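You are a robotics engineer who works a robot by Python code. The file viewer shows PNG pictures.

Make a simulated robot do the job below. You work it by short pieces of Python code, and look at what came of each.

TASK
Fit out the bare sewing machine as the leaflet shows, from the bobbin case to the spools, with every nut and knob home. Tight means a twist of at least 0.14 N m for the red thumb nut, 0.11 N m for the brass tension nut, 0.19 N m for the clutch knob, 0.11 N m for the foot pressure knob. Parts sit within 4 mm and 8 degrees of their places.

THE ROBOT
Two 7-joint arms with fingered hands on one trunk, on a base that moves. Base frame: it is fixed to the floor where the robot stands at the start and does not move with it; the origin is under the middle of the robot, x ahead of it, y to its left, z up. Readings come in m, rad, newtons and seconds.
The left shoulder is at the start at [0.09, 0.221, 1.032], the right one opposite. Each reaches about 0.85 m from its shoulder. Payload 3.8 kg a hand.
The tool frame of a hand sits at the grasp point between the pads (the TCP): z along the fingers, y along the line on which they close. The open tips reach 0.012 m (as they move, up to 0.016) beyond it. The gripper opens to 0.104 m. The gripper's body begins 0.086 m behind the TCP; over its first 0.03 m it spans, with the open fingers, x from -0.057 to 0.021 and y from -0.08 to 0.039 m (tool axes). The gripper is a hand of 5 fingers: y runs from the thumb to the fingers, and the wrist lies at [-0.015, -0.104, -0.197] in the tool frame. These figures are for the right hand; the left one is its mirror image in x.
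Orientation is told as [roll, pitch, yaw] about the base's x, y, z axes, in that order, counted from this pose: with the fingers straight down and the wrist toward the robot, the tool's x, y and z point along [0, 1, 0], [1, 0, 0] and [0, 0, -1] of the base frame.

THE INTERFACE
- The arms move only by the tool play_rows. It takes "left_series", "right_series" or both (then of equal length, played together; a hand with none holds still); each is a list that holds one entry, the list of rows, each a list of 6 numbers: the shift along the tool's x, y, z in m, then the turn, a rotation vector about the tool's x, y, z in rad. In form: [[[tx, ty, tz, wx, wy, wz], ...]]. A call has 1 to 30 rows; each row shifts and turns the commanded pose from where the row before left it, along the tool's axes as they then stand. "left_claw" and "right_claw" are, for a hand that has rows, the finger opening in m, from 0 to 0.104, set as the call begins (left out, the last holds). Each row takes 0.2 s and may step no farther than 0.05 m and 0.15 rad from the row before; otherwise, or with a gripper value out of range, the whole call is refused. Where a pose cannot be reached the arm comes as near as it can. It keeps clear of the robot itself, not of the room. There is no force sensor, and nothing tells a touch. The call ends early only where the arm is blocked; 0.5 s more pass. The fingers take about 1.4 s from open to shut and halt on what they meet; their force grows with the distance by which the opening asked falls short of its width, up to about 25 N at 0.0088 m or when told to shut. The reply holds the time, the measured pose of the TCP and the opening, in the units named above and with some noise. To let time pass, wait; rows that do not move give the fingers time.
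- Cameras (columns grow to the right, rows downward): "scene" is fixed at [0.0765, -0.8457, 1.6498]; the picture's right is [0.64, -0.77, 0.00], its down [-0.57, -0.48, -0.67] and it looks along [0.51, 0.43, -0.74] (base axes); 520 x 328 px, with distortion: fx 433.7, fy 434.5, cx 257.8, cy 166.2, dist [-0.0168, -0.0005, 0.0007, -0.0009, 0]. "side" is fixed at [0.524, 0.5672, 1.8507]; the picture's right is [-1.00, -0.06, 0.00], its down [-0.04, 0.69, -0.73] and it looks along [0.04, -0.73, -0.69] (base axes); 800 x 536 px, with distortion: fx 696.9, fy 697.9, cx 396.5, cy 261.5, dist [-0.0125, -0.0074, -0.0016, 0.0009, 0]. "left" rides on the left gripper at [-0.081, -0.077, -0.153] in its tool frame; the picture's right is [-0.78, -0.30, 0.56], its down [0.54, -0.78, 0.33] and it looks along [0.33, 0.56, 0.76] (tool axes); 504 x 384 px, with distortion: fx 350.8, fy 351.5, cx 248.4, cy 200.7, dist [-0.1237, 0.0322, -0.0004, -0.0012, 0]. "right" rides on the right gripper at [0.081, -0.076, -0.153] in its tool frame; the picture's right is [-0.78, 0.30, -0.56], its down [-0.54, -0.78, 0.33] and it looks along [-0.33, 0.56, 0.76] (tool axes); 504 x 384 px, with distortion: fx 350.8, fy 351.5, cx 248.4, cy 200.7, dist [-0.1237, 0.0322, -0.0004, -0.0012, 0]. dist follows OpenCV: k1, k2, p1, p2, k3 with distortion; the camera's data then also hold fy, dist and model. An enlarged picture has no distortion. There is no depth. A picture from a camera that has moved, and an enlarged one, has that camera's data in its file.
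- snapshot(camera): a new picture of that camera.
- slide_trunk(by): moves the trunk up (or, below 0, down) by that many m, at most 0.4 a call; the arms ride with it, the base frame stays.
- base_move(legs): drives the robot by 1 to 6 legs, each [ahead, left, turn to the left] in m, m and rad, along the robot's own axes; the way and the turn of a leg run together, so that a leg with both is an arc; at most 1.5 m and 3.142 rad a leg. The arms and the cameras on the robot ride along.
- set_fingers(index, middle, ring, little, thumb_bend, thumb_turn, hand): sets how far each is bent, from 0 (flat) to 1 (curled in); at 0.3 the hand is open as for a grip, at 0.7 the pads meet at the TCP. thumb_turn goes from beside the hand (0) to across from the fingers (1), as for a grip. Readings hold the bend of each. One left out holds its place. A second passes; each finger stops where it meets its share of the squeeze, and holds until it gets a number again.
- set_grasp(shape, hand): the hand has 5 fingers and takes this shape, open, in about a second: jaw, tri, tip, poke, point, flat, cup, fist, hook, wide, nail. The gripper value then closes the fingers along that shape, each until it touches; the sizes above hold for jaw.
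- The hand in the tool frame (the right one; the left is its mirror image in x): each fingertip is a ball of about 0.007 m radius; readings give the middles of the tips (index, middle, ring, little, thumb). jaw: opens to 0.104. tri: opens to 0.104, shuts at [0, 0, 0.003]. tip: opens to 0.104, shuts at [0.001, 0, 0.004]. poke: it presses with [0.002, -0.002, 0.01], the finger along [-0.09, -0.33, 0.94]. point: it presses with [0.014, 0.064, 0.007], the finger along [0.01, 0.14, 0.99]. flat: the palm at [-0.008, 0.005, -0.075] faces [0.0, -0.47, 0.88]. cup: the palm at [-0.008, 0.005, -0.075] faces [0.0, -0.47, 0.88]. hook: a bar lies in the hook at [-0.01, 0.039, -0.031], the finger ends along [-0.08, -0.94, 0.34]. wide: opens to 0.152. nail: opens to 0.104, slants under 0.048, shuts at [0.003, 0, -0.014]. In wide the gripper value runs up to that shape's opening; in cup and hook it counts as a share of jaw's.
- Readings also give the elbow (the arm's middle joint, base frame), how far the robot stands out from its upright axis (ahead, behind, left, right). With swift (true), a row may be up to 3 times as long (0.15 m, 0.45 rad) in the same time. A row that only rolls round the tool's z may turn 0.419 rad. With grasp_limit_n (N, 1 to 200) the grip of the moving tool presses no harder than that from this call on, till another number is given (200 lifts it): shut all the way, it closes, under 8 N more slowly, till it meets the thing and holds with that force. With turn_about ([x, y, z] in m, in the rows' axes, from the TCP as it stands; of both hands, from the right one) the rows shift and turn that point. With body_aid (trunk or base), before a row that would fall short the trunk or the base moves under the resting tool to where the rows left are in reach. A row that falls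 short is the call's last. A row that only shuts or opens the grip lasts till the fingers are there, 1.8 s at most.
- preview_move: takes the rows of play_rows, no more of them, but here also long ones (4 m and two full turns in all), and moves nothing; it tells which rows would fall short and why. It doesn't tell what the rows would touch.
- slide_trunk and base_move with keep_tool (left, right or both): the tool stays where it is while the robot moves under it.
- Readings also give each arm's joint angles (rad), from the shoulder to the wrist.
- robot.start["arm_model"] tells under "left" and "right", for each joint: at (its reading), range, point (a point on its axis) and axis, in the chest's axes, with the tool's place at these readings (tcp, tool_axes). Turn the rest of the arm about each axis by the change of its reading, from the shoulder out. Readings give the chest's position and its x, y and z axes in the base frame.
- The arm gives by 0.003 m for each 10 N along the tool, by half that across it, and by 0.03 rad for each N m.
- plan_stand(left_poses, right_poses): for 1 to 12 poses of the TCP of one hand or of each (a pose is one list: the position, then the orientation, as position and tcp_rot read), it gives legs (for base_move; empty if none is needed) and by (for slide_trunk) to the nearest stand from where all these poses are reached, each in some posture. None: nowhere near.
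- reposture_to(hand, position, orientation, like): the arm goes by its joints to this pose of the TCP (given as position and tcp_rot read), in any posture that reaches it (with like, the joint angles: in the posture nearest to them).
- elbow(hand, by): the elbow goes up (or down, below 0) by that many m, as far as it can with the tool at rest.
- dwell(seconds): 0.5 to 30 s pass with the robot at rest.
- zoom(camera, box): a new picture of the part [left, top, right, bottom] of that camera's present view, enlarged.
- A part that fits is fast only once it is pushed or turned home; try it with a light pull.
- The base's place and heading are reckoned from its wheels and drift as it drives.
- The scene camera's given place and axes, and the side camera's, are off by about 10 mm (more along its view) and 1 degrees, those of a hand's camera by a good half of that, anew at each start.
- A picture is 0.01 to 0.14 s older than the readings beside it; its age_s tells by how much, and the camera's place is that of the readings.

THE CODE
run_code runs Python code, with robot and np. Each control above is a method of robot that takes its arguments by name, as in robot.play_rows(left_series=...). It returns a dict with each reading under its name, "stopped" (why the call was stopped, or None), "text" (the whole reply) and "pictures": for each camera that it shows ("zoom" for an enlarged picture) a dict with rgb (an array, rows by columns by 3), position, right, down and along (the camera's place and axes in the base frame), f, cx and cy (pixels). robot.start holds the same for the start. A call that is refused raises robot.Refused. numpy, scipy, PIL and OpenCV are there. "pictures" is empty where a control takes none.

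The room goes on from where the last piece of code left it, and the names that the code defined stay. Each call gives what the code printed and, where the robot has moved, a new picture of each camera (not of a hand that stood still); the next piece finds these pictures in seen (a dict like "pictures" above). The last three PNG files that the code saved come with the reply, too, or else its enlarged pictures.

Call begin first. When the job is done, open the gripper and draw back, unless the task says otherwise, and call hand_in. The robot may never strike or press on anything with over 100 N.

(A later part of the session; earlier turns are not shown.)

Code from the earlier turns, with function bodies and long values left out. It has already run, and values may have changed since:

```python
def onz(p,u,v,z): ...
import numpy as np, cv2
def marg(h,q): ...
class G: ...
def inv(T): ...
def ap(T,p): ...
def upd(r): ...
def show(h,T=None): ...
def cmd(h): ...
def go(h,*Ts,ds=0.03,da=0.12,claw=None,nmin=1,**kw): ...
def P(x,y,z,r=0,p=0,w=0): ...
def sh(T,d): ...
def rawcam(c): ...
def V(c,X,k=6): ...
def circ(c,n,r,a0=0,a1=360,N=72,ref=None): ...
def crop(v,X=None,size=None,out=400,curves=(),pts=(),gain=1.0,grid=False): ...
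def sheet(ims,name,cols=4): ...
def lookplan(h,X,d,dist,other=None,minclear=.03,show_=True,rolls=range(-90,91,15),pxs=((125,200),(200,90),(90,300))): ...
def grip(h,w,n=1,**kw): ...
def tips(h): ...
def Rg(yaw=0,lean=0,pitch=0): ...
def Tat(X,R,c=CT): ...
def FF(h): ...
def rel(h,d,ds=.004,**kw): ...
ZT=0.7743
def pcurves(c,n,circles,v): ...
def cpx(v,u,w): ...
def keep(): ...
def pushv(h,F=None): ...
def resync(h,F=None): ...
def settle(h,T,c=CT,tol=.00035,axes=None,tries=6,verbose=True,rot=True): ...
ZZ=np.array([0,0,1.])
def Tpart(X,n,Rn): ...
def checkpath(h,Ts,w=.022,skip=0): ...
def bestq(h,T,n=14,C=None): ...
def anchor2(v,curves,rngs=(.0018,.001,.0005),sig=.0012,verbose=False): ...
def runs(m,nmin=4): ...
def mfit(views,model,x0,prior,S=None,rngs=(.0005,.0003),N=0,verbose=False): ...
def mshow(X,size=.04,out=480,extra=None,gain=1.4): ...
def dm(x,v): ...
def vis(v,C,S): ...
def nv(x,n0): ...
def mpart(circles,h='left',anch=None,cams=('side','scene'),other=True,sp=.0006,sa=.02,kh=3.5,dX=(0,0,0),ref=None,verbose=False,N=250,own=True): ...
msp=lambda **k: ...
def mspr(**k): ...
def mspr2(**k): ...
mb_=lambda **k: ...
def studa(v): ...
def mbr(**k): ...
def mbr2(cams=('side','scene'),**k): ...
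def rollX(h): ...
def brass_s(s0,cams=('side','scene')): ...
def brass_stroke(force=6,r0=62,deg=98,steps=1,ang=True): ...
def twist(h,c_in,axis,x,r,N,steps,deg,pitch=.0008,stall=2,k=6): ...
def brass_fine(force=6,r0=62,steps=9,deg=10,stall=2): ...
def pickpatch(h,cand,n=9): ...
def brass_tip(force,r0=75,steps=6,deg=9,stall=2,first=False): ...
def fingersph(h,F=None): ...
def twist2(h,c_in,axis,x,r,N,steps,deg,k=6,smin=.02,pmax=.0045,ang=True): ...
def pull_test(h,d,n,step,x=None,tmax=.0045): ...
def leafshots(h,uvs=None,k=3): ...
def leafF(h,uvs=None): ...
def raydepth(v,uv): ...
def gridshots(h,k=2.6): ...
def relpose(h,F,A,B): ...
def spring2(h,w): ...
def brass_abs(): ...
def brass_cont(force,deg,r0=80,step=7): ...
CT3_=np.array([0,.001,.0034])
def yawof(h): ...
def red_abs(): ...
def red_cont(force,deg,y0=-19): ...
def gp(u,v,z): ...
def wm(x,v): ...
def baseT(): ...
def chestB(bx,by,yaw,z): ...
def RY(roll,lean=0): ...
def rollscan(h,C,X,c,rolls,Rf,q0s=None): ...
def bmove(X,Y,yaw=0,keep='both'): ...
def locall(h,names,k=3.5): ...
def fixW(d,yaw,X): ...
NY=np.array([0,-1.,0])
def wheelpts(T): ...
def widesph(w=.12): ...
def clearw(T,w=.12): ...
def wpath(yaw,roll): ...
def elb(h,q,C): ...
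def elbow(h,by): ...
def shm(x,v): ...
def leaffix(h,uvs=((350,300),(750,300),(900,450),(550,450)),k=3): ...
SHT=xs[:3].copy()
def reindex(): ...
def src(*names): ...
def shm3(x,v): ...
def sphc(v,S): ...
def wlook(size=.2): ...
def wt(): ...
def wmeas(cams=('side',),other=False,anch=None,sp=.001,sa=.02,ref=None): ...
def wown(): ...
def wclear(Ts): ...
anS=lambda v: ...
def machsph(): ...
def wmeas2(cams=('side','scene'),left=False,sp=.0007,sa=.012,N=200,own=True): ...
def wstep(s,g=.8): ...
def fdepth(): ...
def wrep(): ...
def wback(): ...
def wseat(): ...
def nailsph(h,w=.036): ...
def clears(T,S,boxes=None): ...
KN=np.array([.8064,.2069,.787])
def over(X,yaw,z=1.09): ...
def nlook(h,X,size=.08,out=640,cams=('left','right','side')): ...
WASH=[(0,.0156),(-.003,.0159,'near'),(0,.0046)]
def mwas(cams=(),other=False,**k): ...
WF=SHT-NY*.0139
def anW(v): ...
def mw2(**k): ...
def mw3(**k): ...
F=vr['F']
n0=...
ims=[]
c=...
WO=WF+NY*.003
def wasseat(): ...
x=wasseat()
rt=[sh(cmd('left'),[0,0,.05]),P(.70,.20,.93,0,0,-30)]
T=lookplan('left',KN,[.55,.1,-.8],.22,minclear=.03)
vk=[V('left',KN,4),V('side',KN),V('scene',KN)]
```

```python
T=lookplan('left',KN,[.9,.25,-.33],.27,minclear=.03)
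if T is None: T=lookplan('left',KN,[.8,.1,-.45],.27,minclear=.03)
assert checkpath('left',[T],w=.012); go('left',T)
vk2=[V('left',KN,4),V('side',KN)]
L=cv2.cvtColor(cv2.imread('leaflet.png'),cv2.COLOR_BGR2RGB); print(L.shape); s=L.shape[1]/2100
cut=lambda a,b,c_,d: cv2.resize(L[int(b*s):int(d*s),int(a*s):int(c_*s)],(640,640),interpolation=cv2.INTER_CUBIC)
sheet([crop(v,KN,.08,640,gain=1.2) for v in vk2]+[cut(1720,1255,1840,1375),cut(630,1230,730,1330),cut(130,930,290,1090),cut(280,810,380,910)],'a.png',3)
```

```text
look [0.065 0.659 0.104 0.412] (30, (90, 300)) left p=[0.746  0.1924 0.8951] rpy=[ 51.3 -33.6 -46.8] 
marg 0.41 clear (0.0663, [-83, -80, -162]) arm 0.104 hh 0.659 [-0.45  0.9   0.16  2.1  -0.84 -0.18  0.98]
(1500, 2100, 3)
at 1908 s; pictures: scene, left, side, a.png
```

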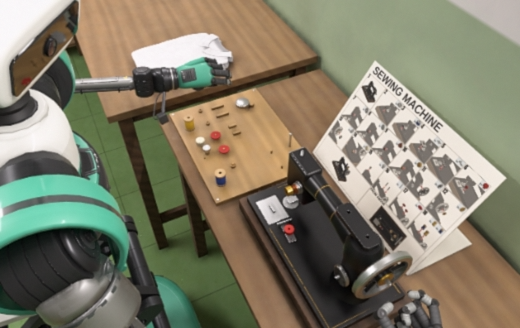

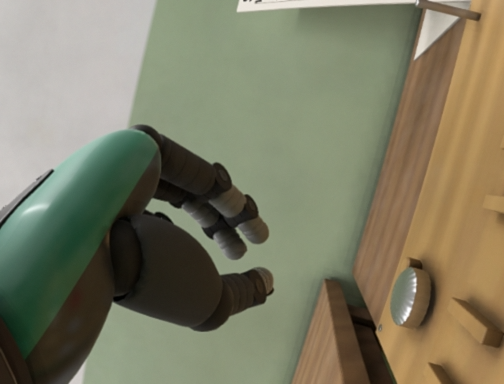

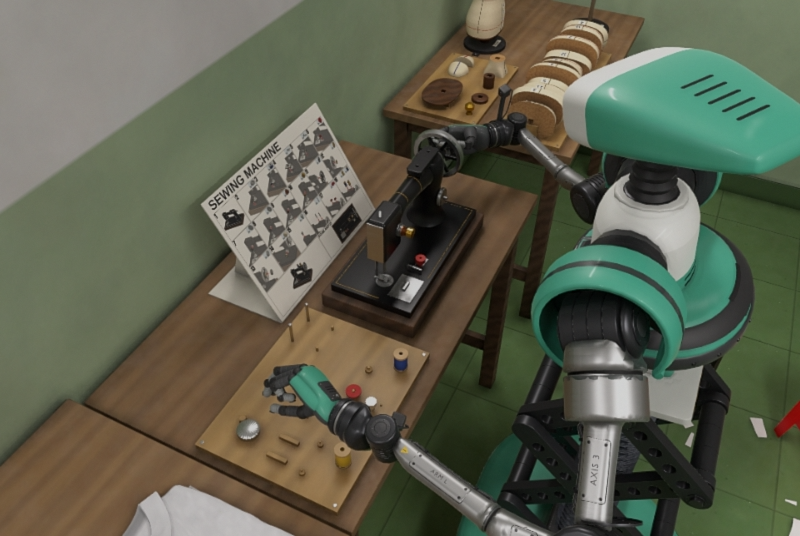

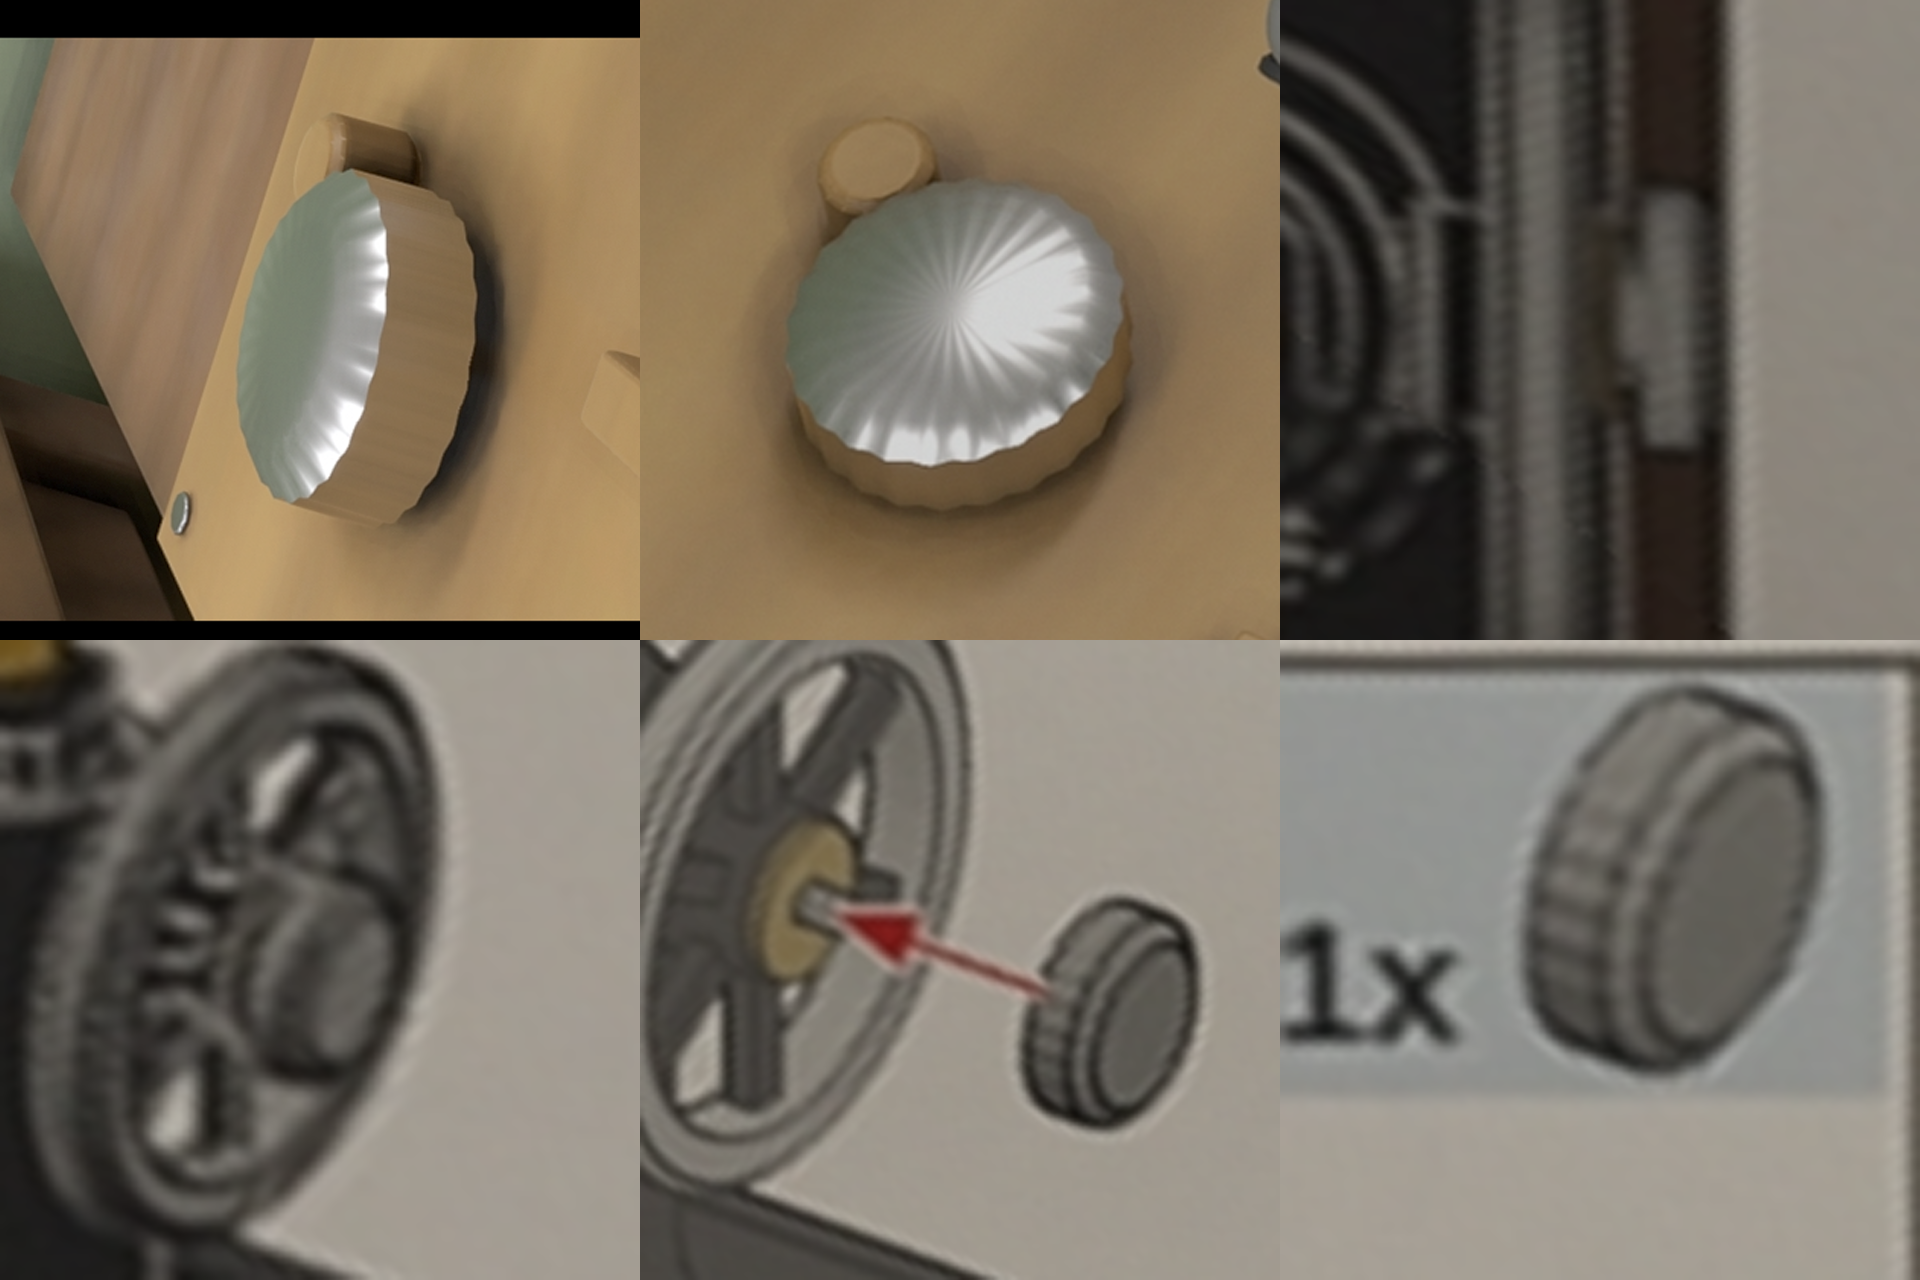

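```python
km=lambda x,v:pcurves(x[:3],ZZ,[(0,x[3]),(-x[4],x[3],'near')],v)
views=[vk[0],vk[2],vk2[0],vk2[1]]
x=mfit([vk[2],vk2[1]],km,[.8064,.2069,.788,.0208,.0115],[.001,.001,.001,.0005,.001],N=500,rngs=(.001,.0006),verbose=True)
va=[anchor2(v,km(x,v),verbose=True) for v in (vk[0],vk2[0])]
x=mfit(va+[vk[2],vk2[1]],km,x,[.0005,.0005,.0005,.0003,.0005],N=300,rngs=(.0008,.0006),verbose=True); xk=x
sheet(mshow(x[:3],.07,480,extra=lambda v:[circ(np.r_[x[:2],ZT],ZZ,.011),circ(x[:3]+[0,0,.0025],ZZ,.017)]),'a.png',4); print(np.round(x*1000,2),(x[2]-ZT)*1000)
```

```text
fit [0.8065 0.2076 0.788  0.0206 0.0098] [(66, 107, 0.11), (66, 108, 0.12)]
  anch left [-0.87 -1.18 -0.7 ] 65 107
  anch left [ 0.47 -0.95  0.55] 52 87
  fit [0.8065 0.2076 0.788  0.0206 0.0099] [(63, 108, 0.11), (66, 89, 0.1), (62, 107, 0.13), (65, 108, 0.11)]
[806.5  207.63 788.04  20.62   9.93] 13.740853042563561
at 1908 s; pictures: a.png
```

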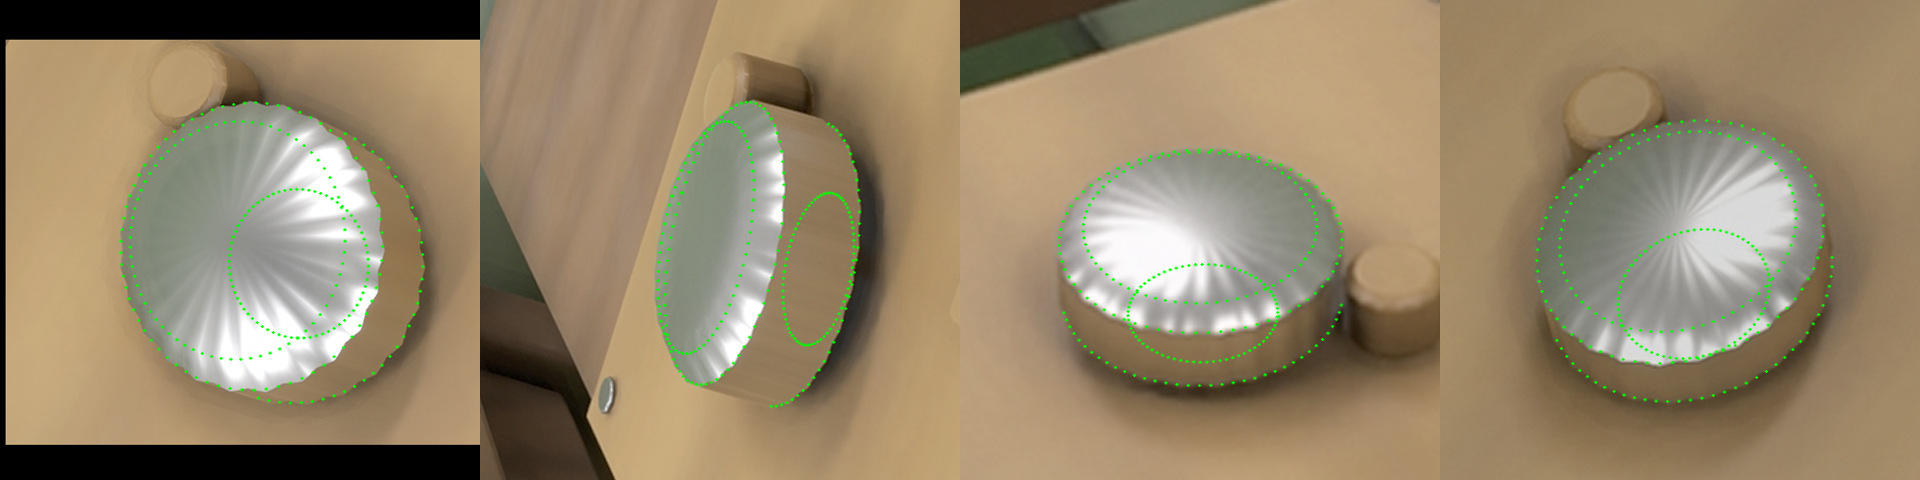

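```python
KN=xk[:3].copy(); KNOB=[(0,.0206),(-.0099,.0206,'near')]
grip('left',.052,n=2); upd(robot.dwell(seconds=.6)); print(tips('left'))
KS=np.array([.752,.035,KN[2]])
for yaw in (40,55,70):
    T=Tat(KS-[0,0,.004],Rg(yaw),CT3_); qs=bestq('right',T,5); print('R',yaw,[round(marg('right',q),2) for q in qs[:2]])
for yaw in (-50,-65,-80):
    for X in (KN,KS):
        T=Tat(X-[0,0,.004],Rg(yaw),CT3_); qs=bestq('left',T,6); print('L',yaw,[(round(marg('left',q),2),np.round(q,1).tolist()) for q in qs[:2]])
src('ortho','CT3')
v=V('side',[.77,.0,.78],4); sheet([crop(v,[.77,.0,.78],.22,800,[circ(np.r_[KS[:2],ZT],ZZ,.021),circ(np.r_[KS[:2],ZT],ZZ,.04)])],'a.png')
```

```text
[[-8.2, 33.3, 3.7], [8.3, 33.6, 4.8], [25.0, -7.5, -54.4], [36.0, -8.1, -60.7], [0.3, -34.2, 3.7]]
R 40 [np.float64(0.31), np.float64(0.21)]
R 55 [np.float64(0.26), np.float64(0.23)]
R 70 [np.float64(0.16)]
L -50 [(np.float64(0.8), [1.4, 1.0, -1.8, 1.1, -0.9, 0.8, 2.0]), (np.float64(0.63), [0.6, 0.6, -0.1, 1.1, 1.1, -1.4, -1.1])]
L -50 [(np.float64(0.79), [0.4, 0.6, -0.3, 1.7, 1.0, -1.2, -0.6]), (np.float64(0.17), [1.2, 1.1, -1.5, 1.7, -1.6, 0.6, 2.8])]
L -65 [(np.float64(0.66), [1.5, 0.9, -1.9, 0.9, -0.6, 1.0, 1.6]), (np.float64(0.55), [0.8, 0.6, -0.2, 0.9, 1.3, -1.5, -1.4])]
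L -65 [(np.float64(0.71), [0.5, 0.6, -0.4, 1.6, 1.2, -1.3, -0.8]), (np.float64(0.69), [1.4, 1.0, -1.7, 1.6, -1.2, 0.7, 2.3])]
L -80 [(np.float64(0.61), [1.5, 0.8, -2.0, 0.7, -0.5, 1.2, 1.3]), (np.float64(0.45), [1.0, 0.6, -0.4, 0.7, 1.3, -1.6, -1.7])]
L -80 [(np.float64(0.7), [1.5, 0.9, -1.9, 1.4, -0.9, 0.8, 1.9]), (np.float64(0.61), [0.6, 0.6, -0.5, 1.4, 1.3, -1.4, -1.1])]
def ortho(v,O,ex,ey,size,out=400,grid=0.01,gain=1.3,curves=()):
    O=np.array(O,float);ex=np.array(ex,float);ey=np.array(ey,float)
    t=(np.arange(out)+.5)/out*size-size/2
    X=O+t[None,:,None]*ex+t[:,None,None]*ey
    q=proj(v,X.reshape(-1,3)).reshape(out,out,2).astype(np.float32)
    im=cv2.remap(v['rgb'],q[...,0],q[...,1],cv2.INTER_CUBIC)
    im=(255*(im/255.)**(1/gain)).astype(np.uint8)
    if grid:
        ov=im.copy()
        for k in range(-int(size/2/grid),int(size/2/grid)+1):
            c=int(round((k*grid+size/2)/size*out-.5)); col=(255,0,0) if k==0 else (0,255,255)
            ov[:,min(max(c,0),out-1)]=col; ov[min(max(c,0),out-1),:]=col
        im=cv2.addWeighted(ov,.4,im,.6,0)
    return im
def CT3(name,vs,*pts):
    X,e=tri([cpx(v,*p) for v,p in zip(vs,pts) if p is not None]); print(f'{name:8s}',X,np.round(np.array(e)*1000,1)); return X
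at 1912 s; pictures: scene, left, side, a.png
```

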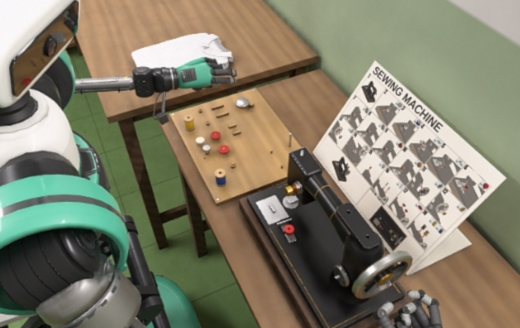

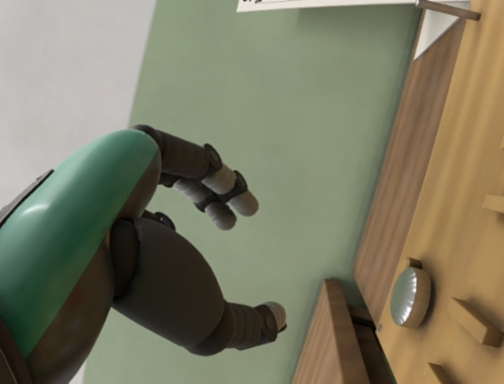

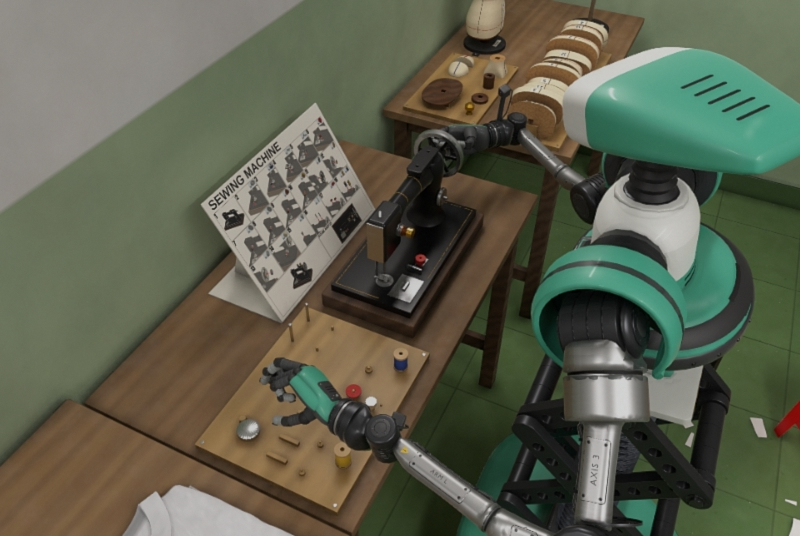

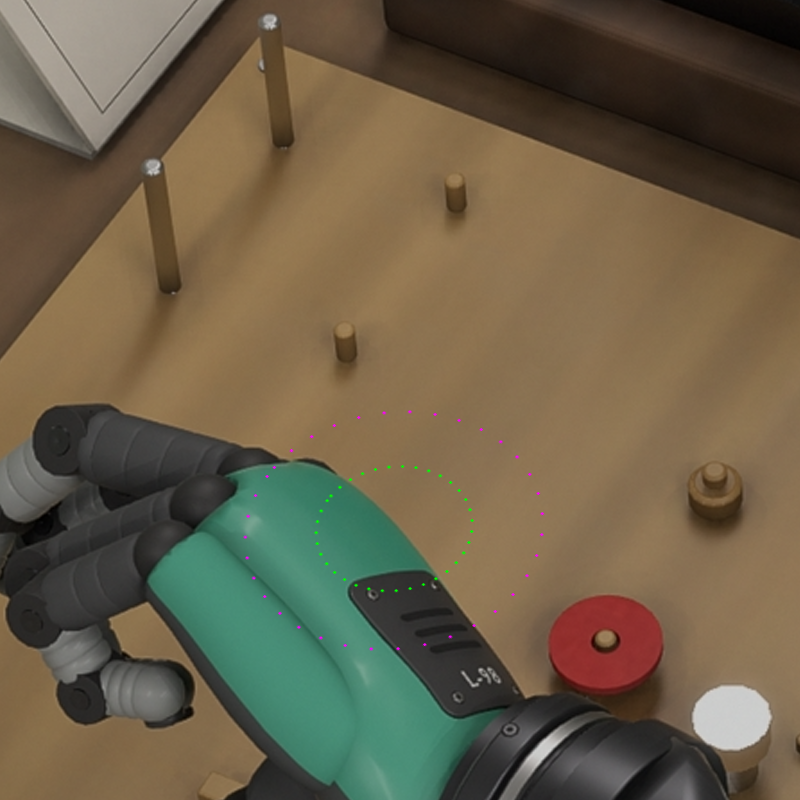

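```python
KS=np.array([.738,-.005,KN[2]])
G.box=[b for b in G.box if not (abs(b[0][0]-.715)<1e-6 and abs(b[0][1]+.092)<1e-6)]+[([.785,-.08,0],[.80,-.008,.789])]
CK=np.array([0,-.0003,.004])
Tk=Tat(KN-[0,0,.004],Rg(-65),CK)
rt=[sh(Tk,[0,0,.10]),sh(Tk,[0,0,.04])]; assert checkpath('left',rt,w=.052); go('left',*rt); print(show('left'))
def kloc(h,X,k=3.5):
    v=V(h,X,k); cs=pcurves(X,ZZ,KNOB,v); cs=[C[i:j] for C in cs for i,j in runs(vis(v,C,fingersph(h,v['F'])))]
    v2=anchor2(v,cs,verbose=True); return v2['F'],v2['F'][:3,3]-v['F'][:3,3],v2
F,e,v=kloc('left',KN)
sheet([crop(v,KN,.1,640,pcurves(KN,ZZ,KNOB,v)),crop(V('side',KN),KN,.12,640),crop(V('scene',KN),KN,.12,640)],'a.png',3)
```

```text
marg 0.04 clear (0.0274, [0, 33, 4]) arm 0.117 hh 0.661 [-1.11  2.53  0.12  1.05  0.42  0.93  1.2 ]
left p=[0.8061 0.209  0.8288] rpy=[ -0.3   0.1 -64.9] w=0.0516 q=[ 0.89  0.82 -0.54  1.04  1.55 -1.38 -1.25]
  anch left [-0.17 -0.79  0.07] 63 104
at 1917 s; pictures: scene, left, side, a.png
```

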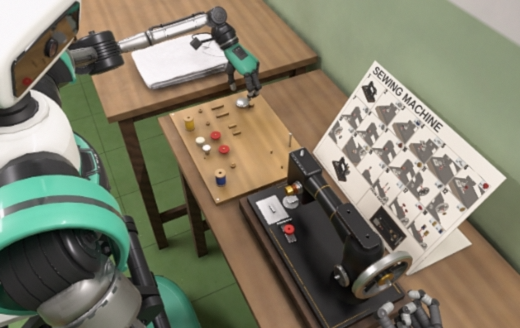

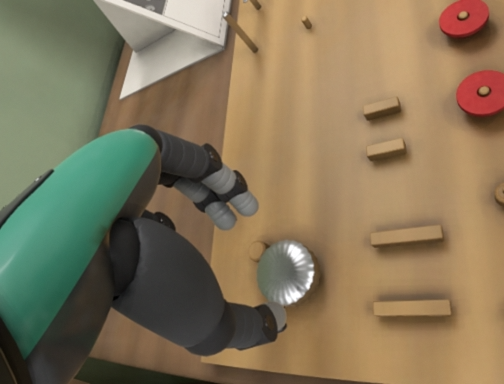

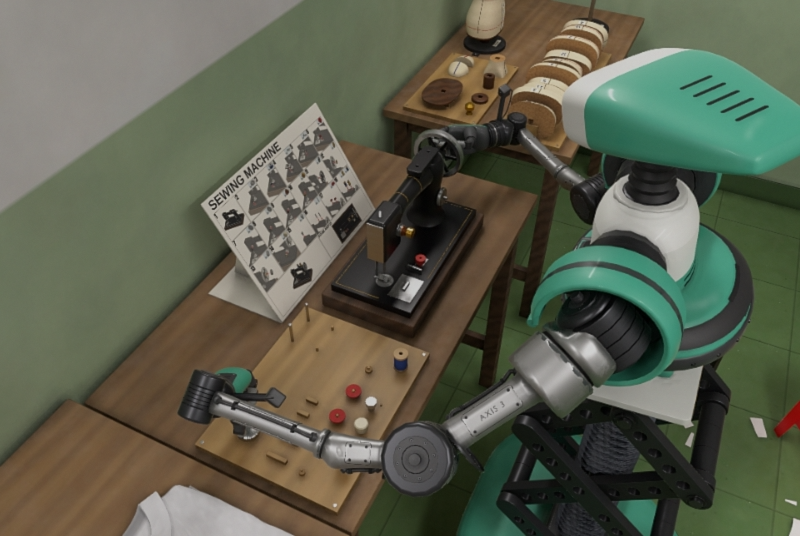

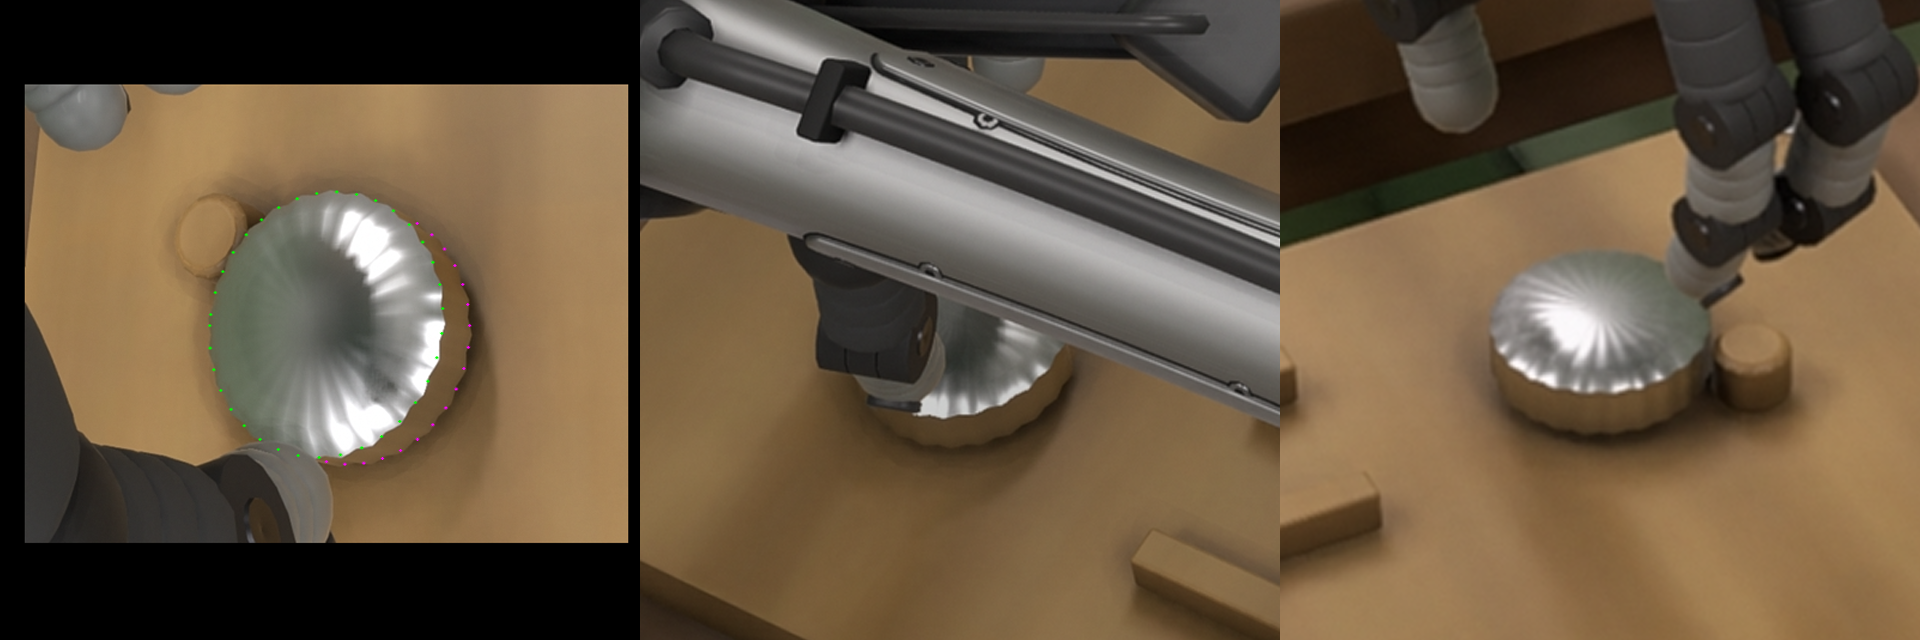

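```python
crop(v,KN,.1,640); o,d=cpx(v,210,236) if False else (None,None)
u0,v0,s=v['_crop']; pg=onz(v,u0+210/s,v0+236/s,.786); print(pg,np.degrees(np.arctan2(*(pg-KN)[1::-1])))
t=ap(Tk,np.array(G.r['left_fingertips'])); print(np.round(np.linalg.norm(t[:,:2]-pg[:2],axis=1)*1000,1))
assert np.linalg.norm(t[1,:2]-pg[:2])>.019
go('left',sh(Tk,-e+[0,0,.012]),ds=.008); settle('left',sh(Tk,-e+[0,0,.012]),c=CK,tol=.0006,tries=2)
go('left',sh(Tk,-e+[0,0,.001]),ds=.004); settle('left',sh(Tk,-e+[0,0,.0003]),c=CK,tol=.0005,tries=3)
ims=[crop(V('left',KN,3),KN,.09,480),crop(V('scene',KN),KN,.09,480)]
grip('left',0,grasp_limit_n=8); upd(robot.dwell(seconds=.5)); print(tips('left'),G.r['left_grip_width'])
G.ch=ap(inv(FF('left')),KN); G.nh=np.array([0,0,-1.])
c,n=mpart(KNOB,'left',cams=('scene',),other=False,ref=KN,kh=3)
sheet(ims+mshow(KN,.09,480),'a.png',4)
```

```text
[0.8293 0.1921 0.786 ] -34.25160880917774
[24.4 11.7 32.8 38.4 59.3]
Traceback (most recent call last):
  File "code255", line 4, in <module>
    assert np.linalg.norm(t[1,:2]-pg[:2])>.019
           ^^^^^^^^^^^^^^^^^^^^^^^^^^^^^^^^^^^
AssertionError
at 1917 s; pictures: none, as the robot has not moved
```

```python
Tk=Tat(KN-[0,0,.004],Rg(-93),CK)
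t=ap(Tk,np.array(G.r['left_fingertips'])); print(np.round(np.linalg.norm(t[:,:2]-pg[:2],axis=1)*1000,1))
assert np.linalg.norm(t[1,:2]-pg[:2])>.019 and checkpath('left',[sh(Tk,[0,0,.04]),sh(Tk,[0,0,.012])],w=.052)
go('left',sh(Tk,[0,0,.04])); go('left',sh(Tk,[0,0,.02]),ds=.008); F,e,v=kloc('left',KN)
go('left',sh(Tk,-e+[0,0,.012]),ds=.008); settle('left',sh(Tk,-e+[0,0,.012]),c=CK,tol=.0006,tries=2)
go('left',sh(Tk,-e+[0,0,.001]),ds=.004); settle('left',sh(Tk,-e+[0,0,.0003]),c=CK,tol=.0005,tries=3)
ims=[crop(V('left',KN,3),KN,.09,480),crop(V('scene',KN),KN,.09,480)]
grip('left',0,grasp_limit_n=8); upd(robot.dwell(seconds=.5)); print(tips('left'),G.r['left_grip_width'])
G.ch=ap(inv(FF('left')),KN); G.nh=np.array([0,0,-1.])
c,n=mpart(KNOB,'left',cams=('scene',),other=False,ref=KN,kh=3)
sheet(ims+mshow(KN,.09,480),'a.png',4)
```

```text
[37.2 24.8 21.6 25.4 53.6]
marg 0.32 clear (0.0046, [0, 33, 4]) arm 0.142 hh 0.679 [ 1.21  0.56 -0.69  0.4   1.47 -1.64 -1.93]
  anch left [ 0.2  -0.64  0.39] 63 105
settled 2 [-0.48  0.2  -0.32] [0.22 0.15 0.16]
NOTE {'left hand out of reach, approached as far as the arm can': 'row 3 (row 3: the arm is stretched; short by 0.005 m and 0.0 rad)'}
STOPPED None
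left p=[0.8057 0.2072 0.7931] rpy=[ -0.2   0.1 -92.8] w=0.0516 q=[ 1.28  0.48 -0.67  0.2   1.41 -1.63 -2.04]
Traceback (most recent call last):
  File "code256", line 6, in <module>
    go('left',sh(Tk,-e+[0,0,.001]),ds=.004); settle('left',sh(Tk,-e+[0,0,.0003]),c=CK,tol=.0005,tries=3)
    ~~^^^^^^^^^^^^^^^^^^^^^^^^^^^^^^^^^^^^^
RuntimeError: stopped
at 1924 s; pictures: scene, left, side, 4498_zoom.png
```

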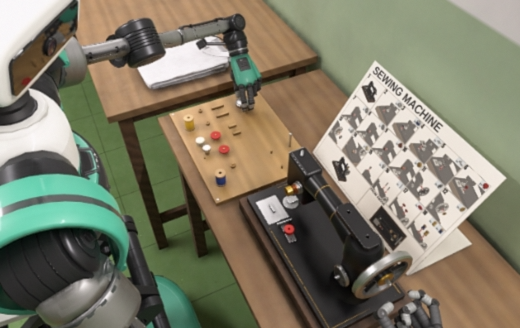

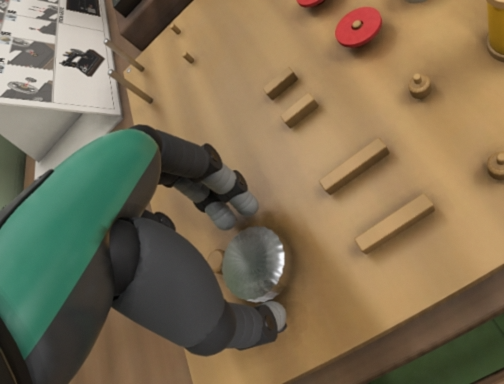

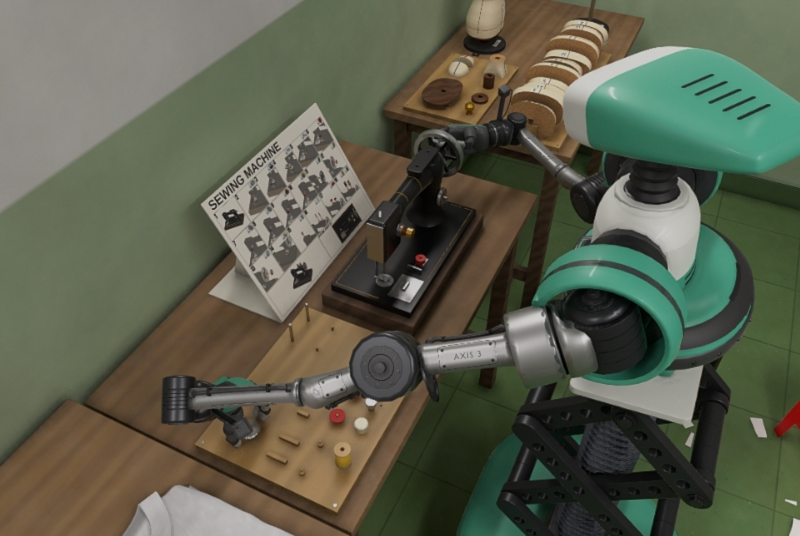

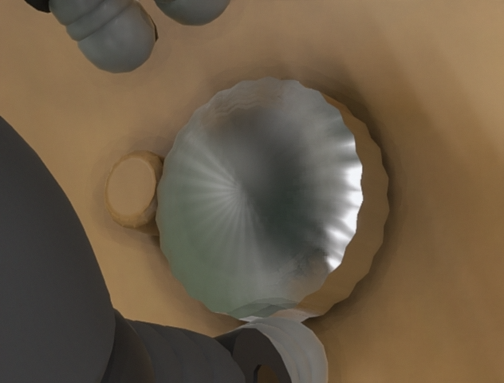

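```python
rel('left',[0,0,.018],ds=.006); resync('left')
Tk=Tat(KN-[0,0,.004],Rg(-84),CK)
t=ap(Tk,np.array(G.r['left_fingertips'])); print(np.round(np.linalg.norm(t[:,:2]-pg[:2],axis=1)*1000,1))
assert np.linalg.norm(t[1,:2]-pg[:2])>.019 and checkpath('left',[sh(Tk,[0,0,.02]),sh(Tk,[0,0,0])],w=.052)
go('left',sh(Tk,[0,0,.02]),ds=.008); F,e,v=kloc('left',KN)
go('left',sh(Tk,-e+[0,0,.012]),ds=.008); settle('left',sh(Tk,-e+[0,0,.012]),c=CK,tol=.0006,tries=2)
go('left',sh(Tk,-e+[0,0,.001]),ds=.004); settle('left',sh(Tk,-e+[0,0,.0003]),c=CK,tol=.0005,tries=3)
ims=[crop(V('left',KN,3),KN,.09,480),crop(V('scene',KN),KN,.09,480)]
grip('left',0,grasp_limit_n=8); upd(robot.dwell(seconds=.5)); print(tips('left'),G.r['left_grip_width'])
G.ch=ap(inv(FF('left')),KN); G.nh=np.array([0,0,-1.])
c,n=mpart(KNOB,'left',cams=('scene',),other=False,ref=KN,kh=3)
sheet(ims+mshow(KN,.09,480),'a.png',4)
```

```text
[33.2 20.5 25.4 29.7 55.8]
marg 0.39 clear (0.002, [0, 33, 4]) arm 0.13 hh 0.681 [ 1.08  0.62 -0.62  0.58  1.49 -1.55 -1.75]
  anch left [-0.51 -0.84  0.09] 60 103
settled 1 [ 0.26 -0.15 -0.1 ] [ 0.21  0.   -0.2 ]
settled 2 [ 0.22 -0.03  0.04] [ 0.18 -0.03 -0.24]
[[-7.9, 22.7, 3.9], [8.6, 24.1, 3.9], [25.0, -4.9, -63.7], [36.1, -6.4, -70.2], [0.5, -26.1, 3.0]] 0.033
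  rel [-0.33  1.03 -0.34] n [-0.005  0.006  1.   ] inhand [-0.8 -0.9  0.3] 0.033
at 1941 s; pictures: scene, left, side, a.png
```

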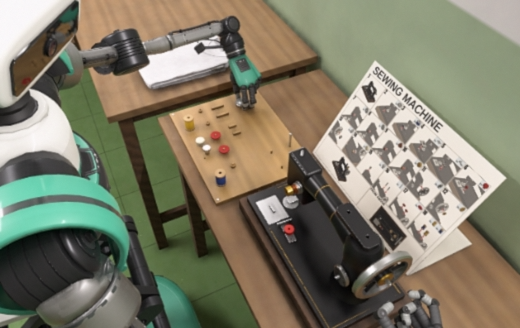

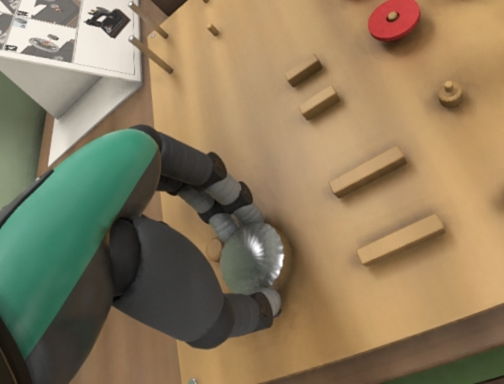

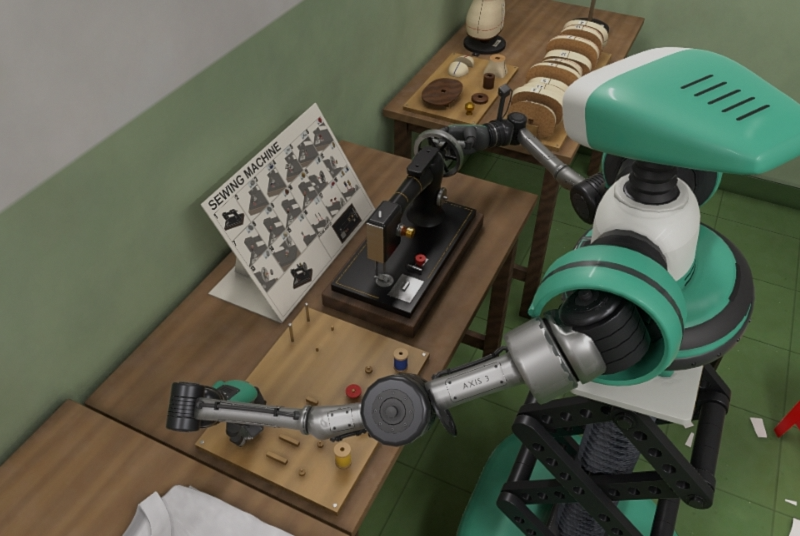

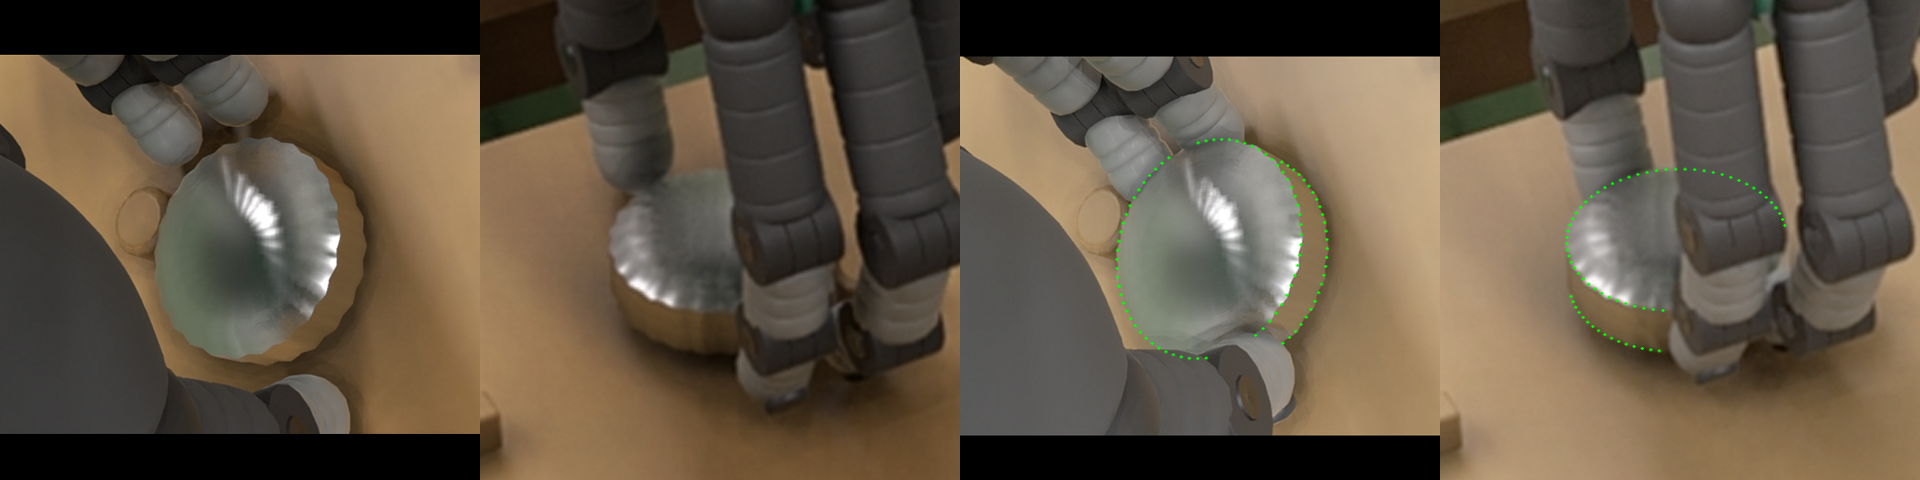

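```python
def mk(h='left',ref=None,cams=('scene',),**k): 
    c,n=mpart(KNOB,h,cams=cams,other=False,ref=ref,kh=3,N=150,**k); return c
rel('left',[0,0,.005],ds=.002); c=mk(ref=KN); upd(robot.dwell(seconds=4)); c=mk(ref=KN); print(tips('left'))
sheet(mshow(KN,.09,480),'a.png',4)
```

```text
rel [-0.15  2.76  3.19] n [-0.027  0.014  1.   ] inhand [-1.  -0.7  1.2] 0.0322
  rel [-0.08  2.76  4.26] n [0.064 0.013 0.998] inhand [-0.8 -0.8  0.6] 0.0335
[[-8.9, 22.7, 3.7], [9.3, 22.7, 4.7], [24.6, -4.9, -64.4], [37.8, -5.1, -69.6], [0.5, -26.1, 3.0]]
at 1950 s; pictures: scene, left, side, a.png
```

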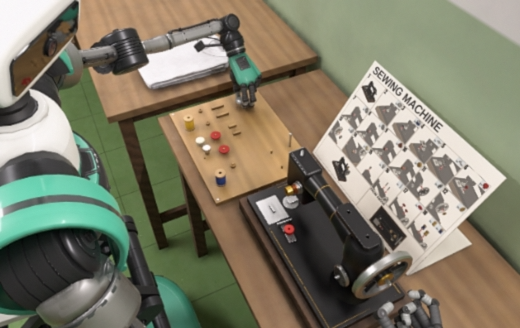

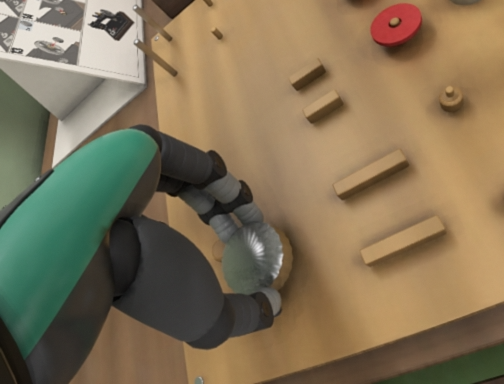

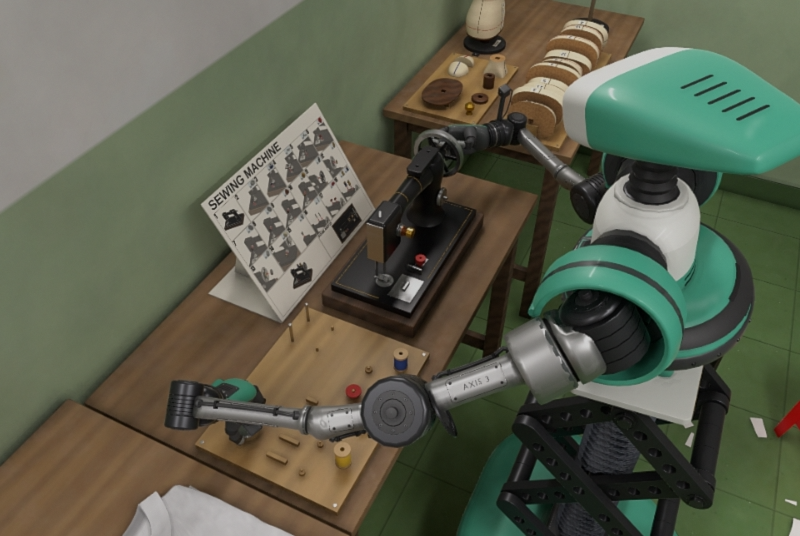

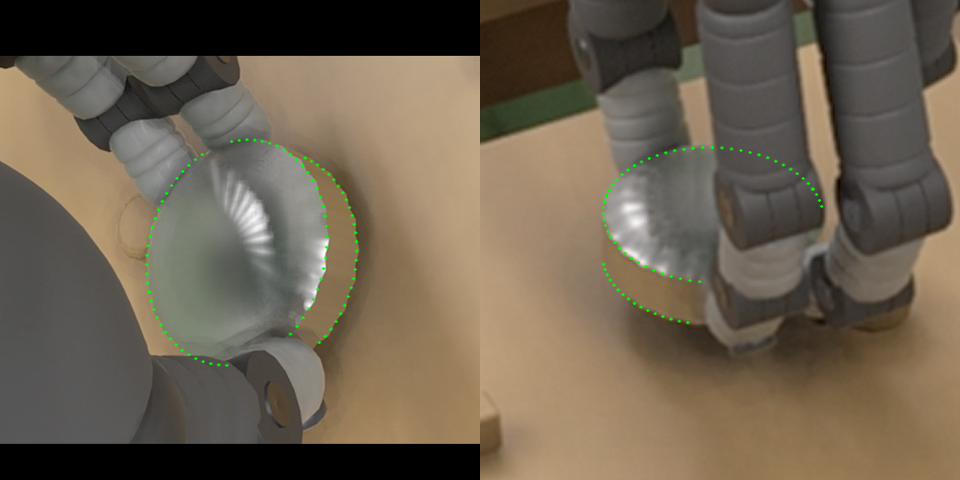

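```python
Tst=Tpart(KS,ZZ,Rg(-65))
rt=[sh(cmd('left'),[0,0,.019]),Tat([.785,.08,KN[2]+.024],Rg(-72),G.ch),sh(Tst,[0,0,.024]),sh(Tst,[0,0,.006])]
assert checkpath('left',rt[:3],w=.04)
go('left',rt[0],ds=.006); go('left',*rt[1:],ds=.018,da=.06); c=mk(ref=KS,cams=('side','scene'),sa=.05,sp=.001); print(tips('left'))
sheet(mshow(c,.09,480),'a.png',4)
```

```text
marg 0.42 clear (0.0109, [0, -27, 4]) arm 0.143 hh 0.47 [ 0.62  0.77 -0.63  1.75  1.2  -1.14 -0.62]
  rel [0.35 0.51 8.18] n [-0.011 -0.036  0.999] inhand [-1.4 -1.   0.1] 0.0325
[[-8.9, 22.7, 3.7], [9.3, 22.7, 4.7], [24.6, -4.9, -64.4], [36.8, -5.5, -70.4], [-0.3, -24.7, 2.5]]
at 1955 s; pictures: scene, left, side, a.png
```

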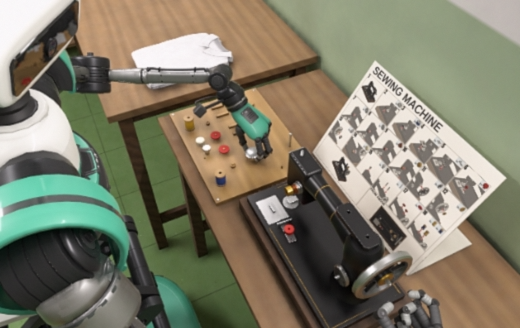

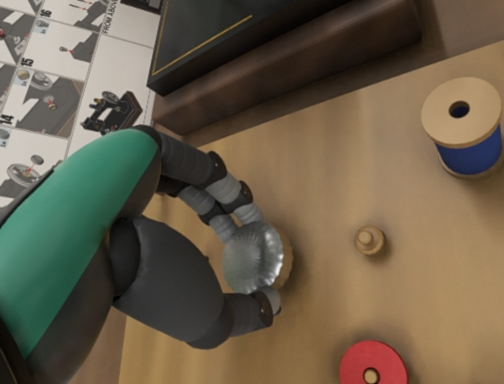

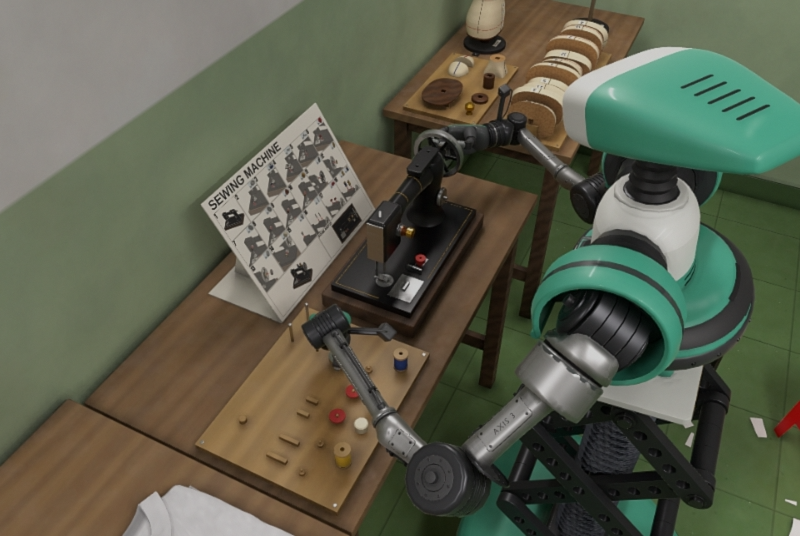

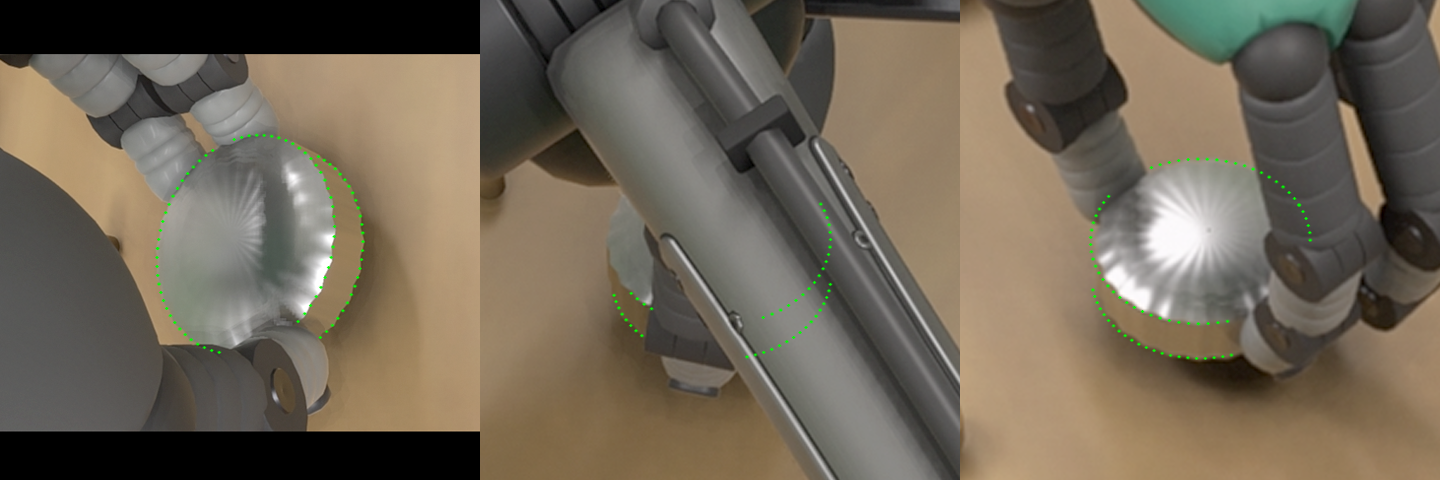

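```python
rel('left',[0,0,-.006],ds=.003); c=mk(ref=KS)
rel('left',[0,0,-(c[2]-KS[2])-.0005],ds=.0015,nmin=2); c=mk(ref=KS); print(np.round(pushv('left')*1000,1))
if c[2]-KS[2]>.0007: rel('left',[0,0,-(c[2]-KS[2])-.0003],ds=.0015,nmin=2); c=mk(ref=KS)
grip('left',.054,n=3); rel('left',[0,0,.06],ds=.012)
TkR=Tat(KS-[0,0,.005],Rg(55),CK)
T=lookplan('left',KS,[.3,-.8,-.45],.33,other=TkR,minclear=.035)
if T is not None and checkpath('left',[sh(T,[0,0,.04]),T],w=.052): go('left',sh(T,[0,0,.04]),T)
vs=[V('side',KS),V('scene',KS)]
x=mfit(vs,lambda x,v:pcurves(x[:3],ZZ,KNOB,v),KS,[.001,.001,.0004],N=300,rngs=(.0008,.0006),verbose=True); KS=x[:3].copy()
sheet(mshow(KS,.08,480)+[crop(V('left',KS,5),KS,.08,480)],'a.png',4)
```

```text
rel [0.76 0.04 0.72] n [-0.003 -0.024  1.   ] inhand [-1.2 -1.   0.1] 0.0325
  rel [0.24 0.41 0.02] n [-0.013 -0.022  1.   ] inhand [-1.1 -0.8  0.4] 0.0325
[ 0.1  0.1 -0.3]
look [0.077 0.079 0.135 0.594] (75, (125, 200)) left p=[0.7569 0.1284 0.8866] rpy=[ 18.9 -33.2 -92.2] 
marg 0.57 clear (0.0756, [0, -33, 4]) arm 0.135 hh 0.483 [ 0.52  0.85 -0.22  1.27  2.11 -1.44 -1.77]
  fit [ 0.7383 -0.0046  0.7883] [(66, 107, 0.12), (68, 105, 0.12)]
at 1962 s; pictures: scene, left, side, a.png
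```

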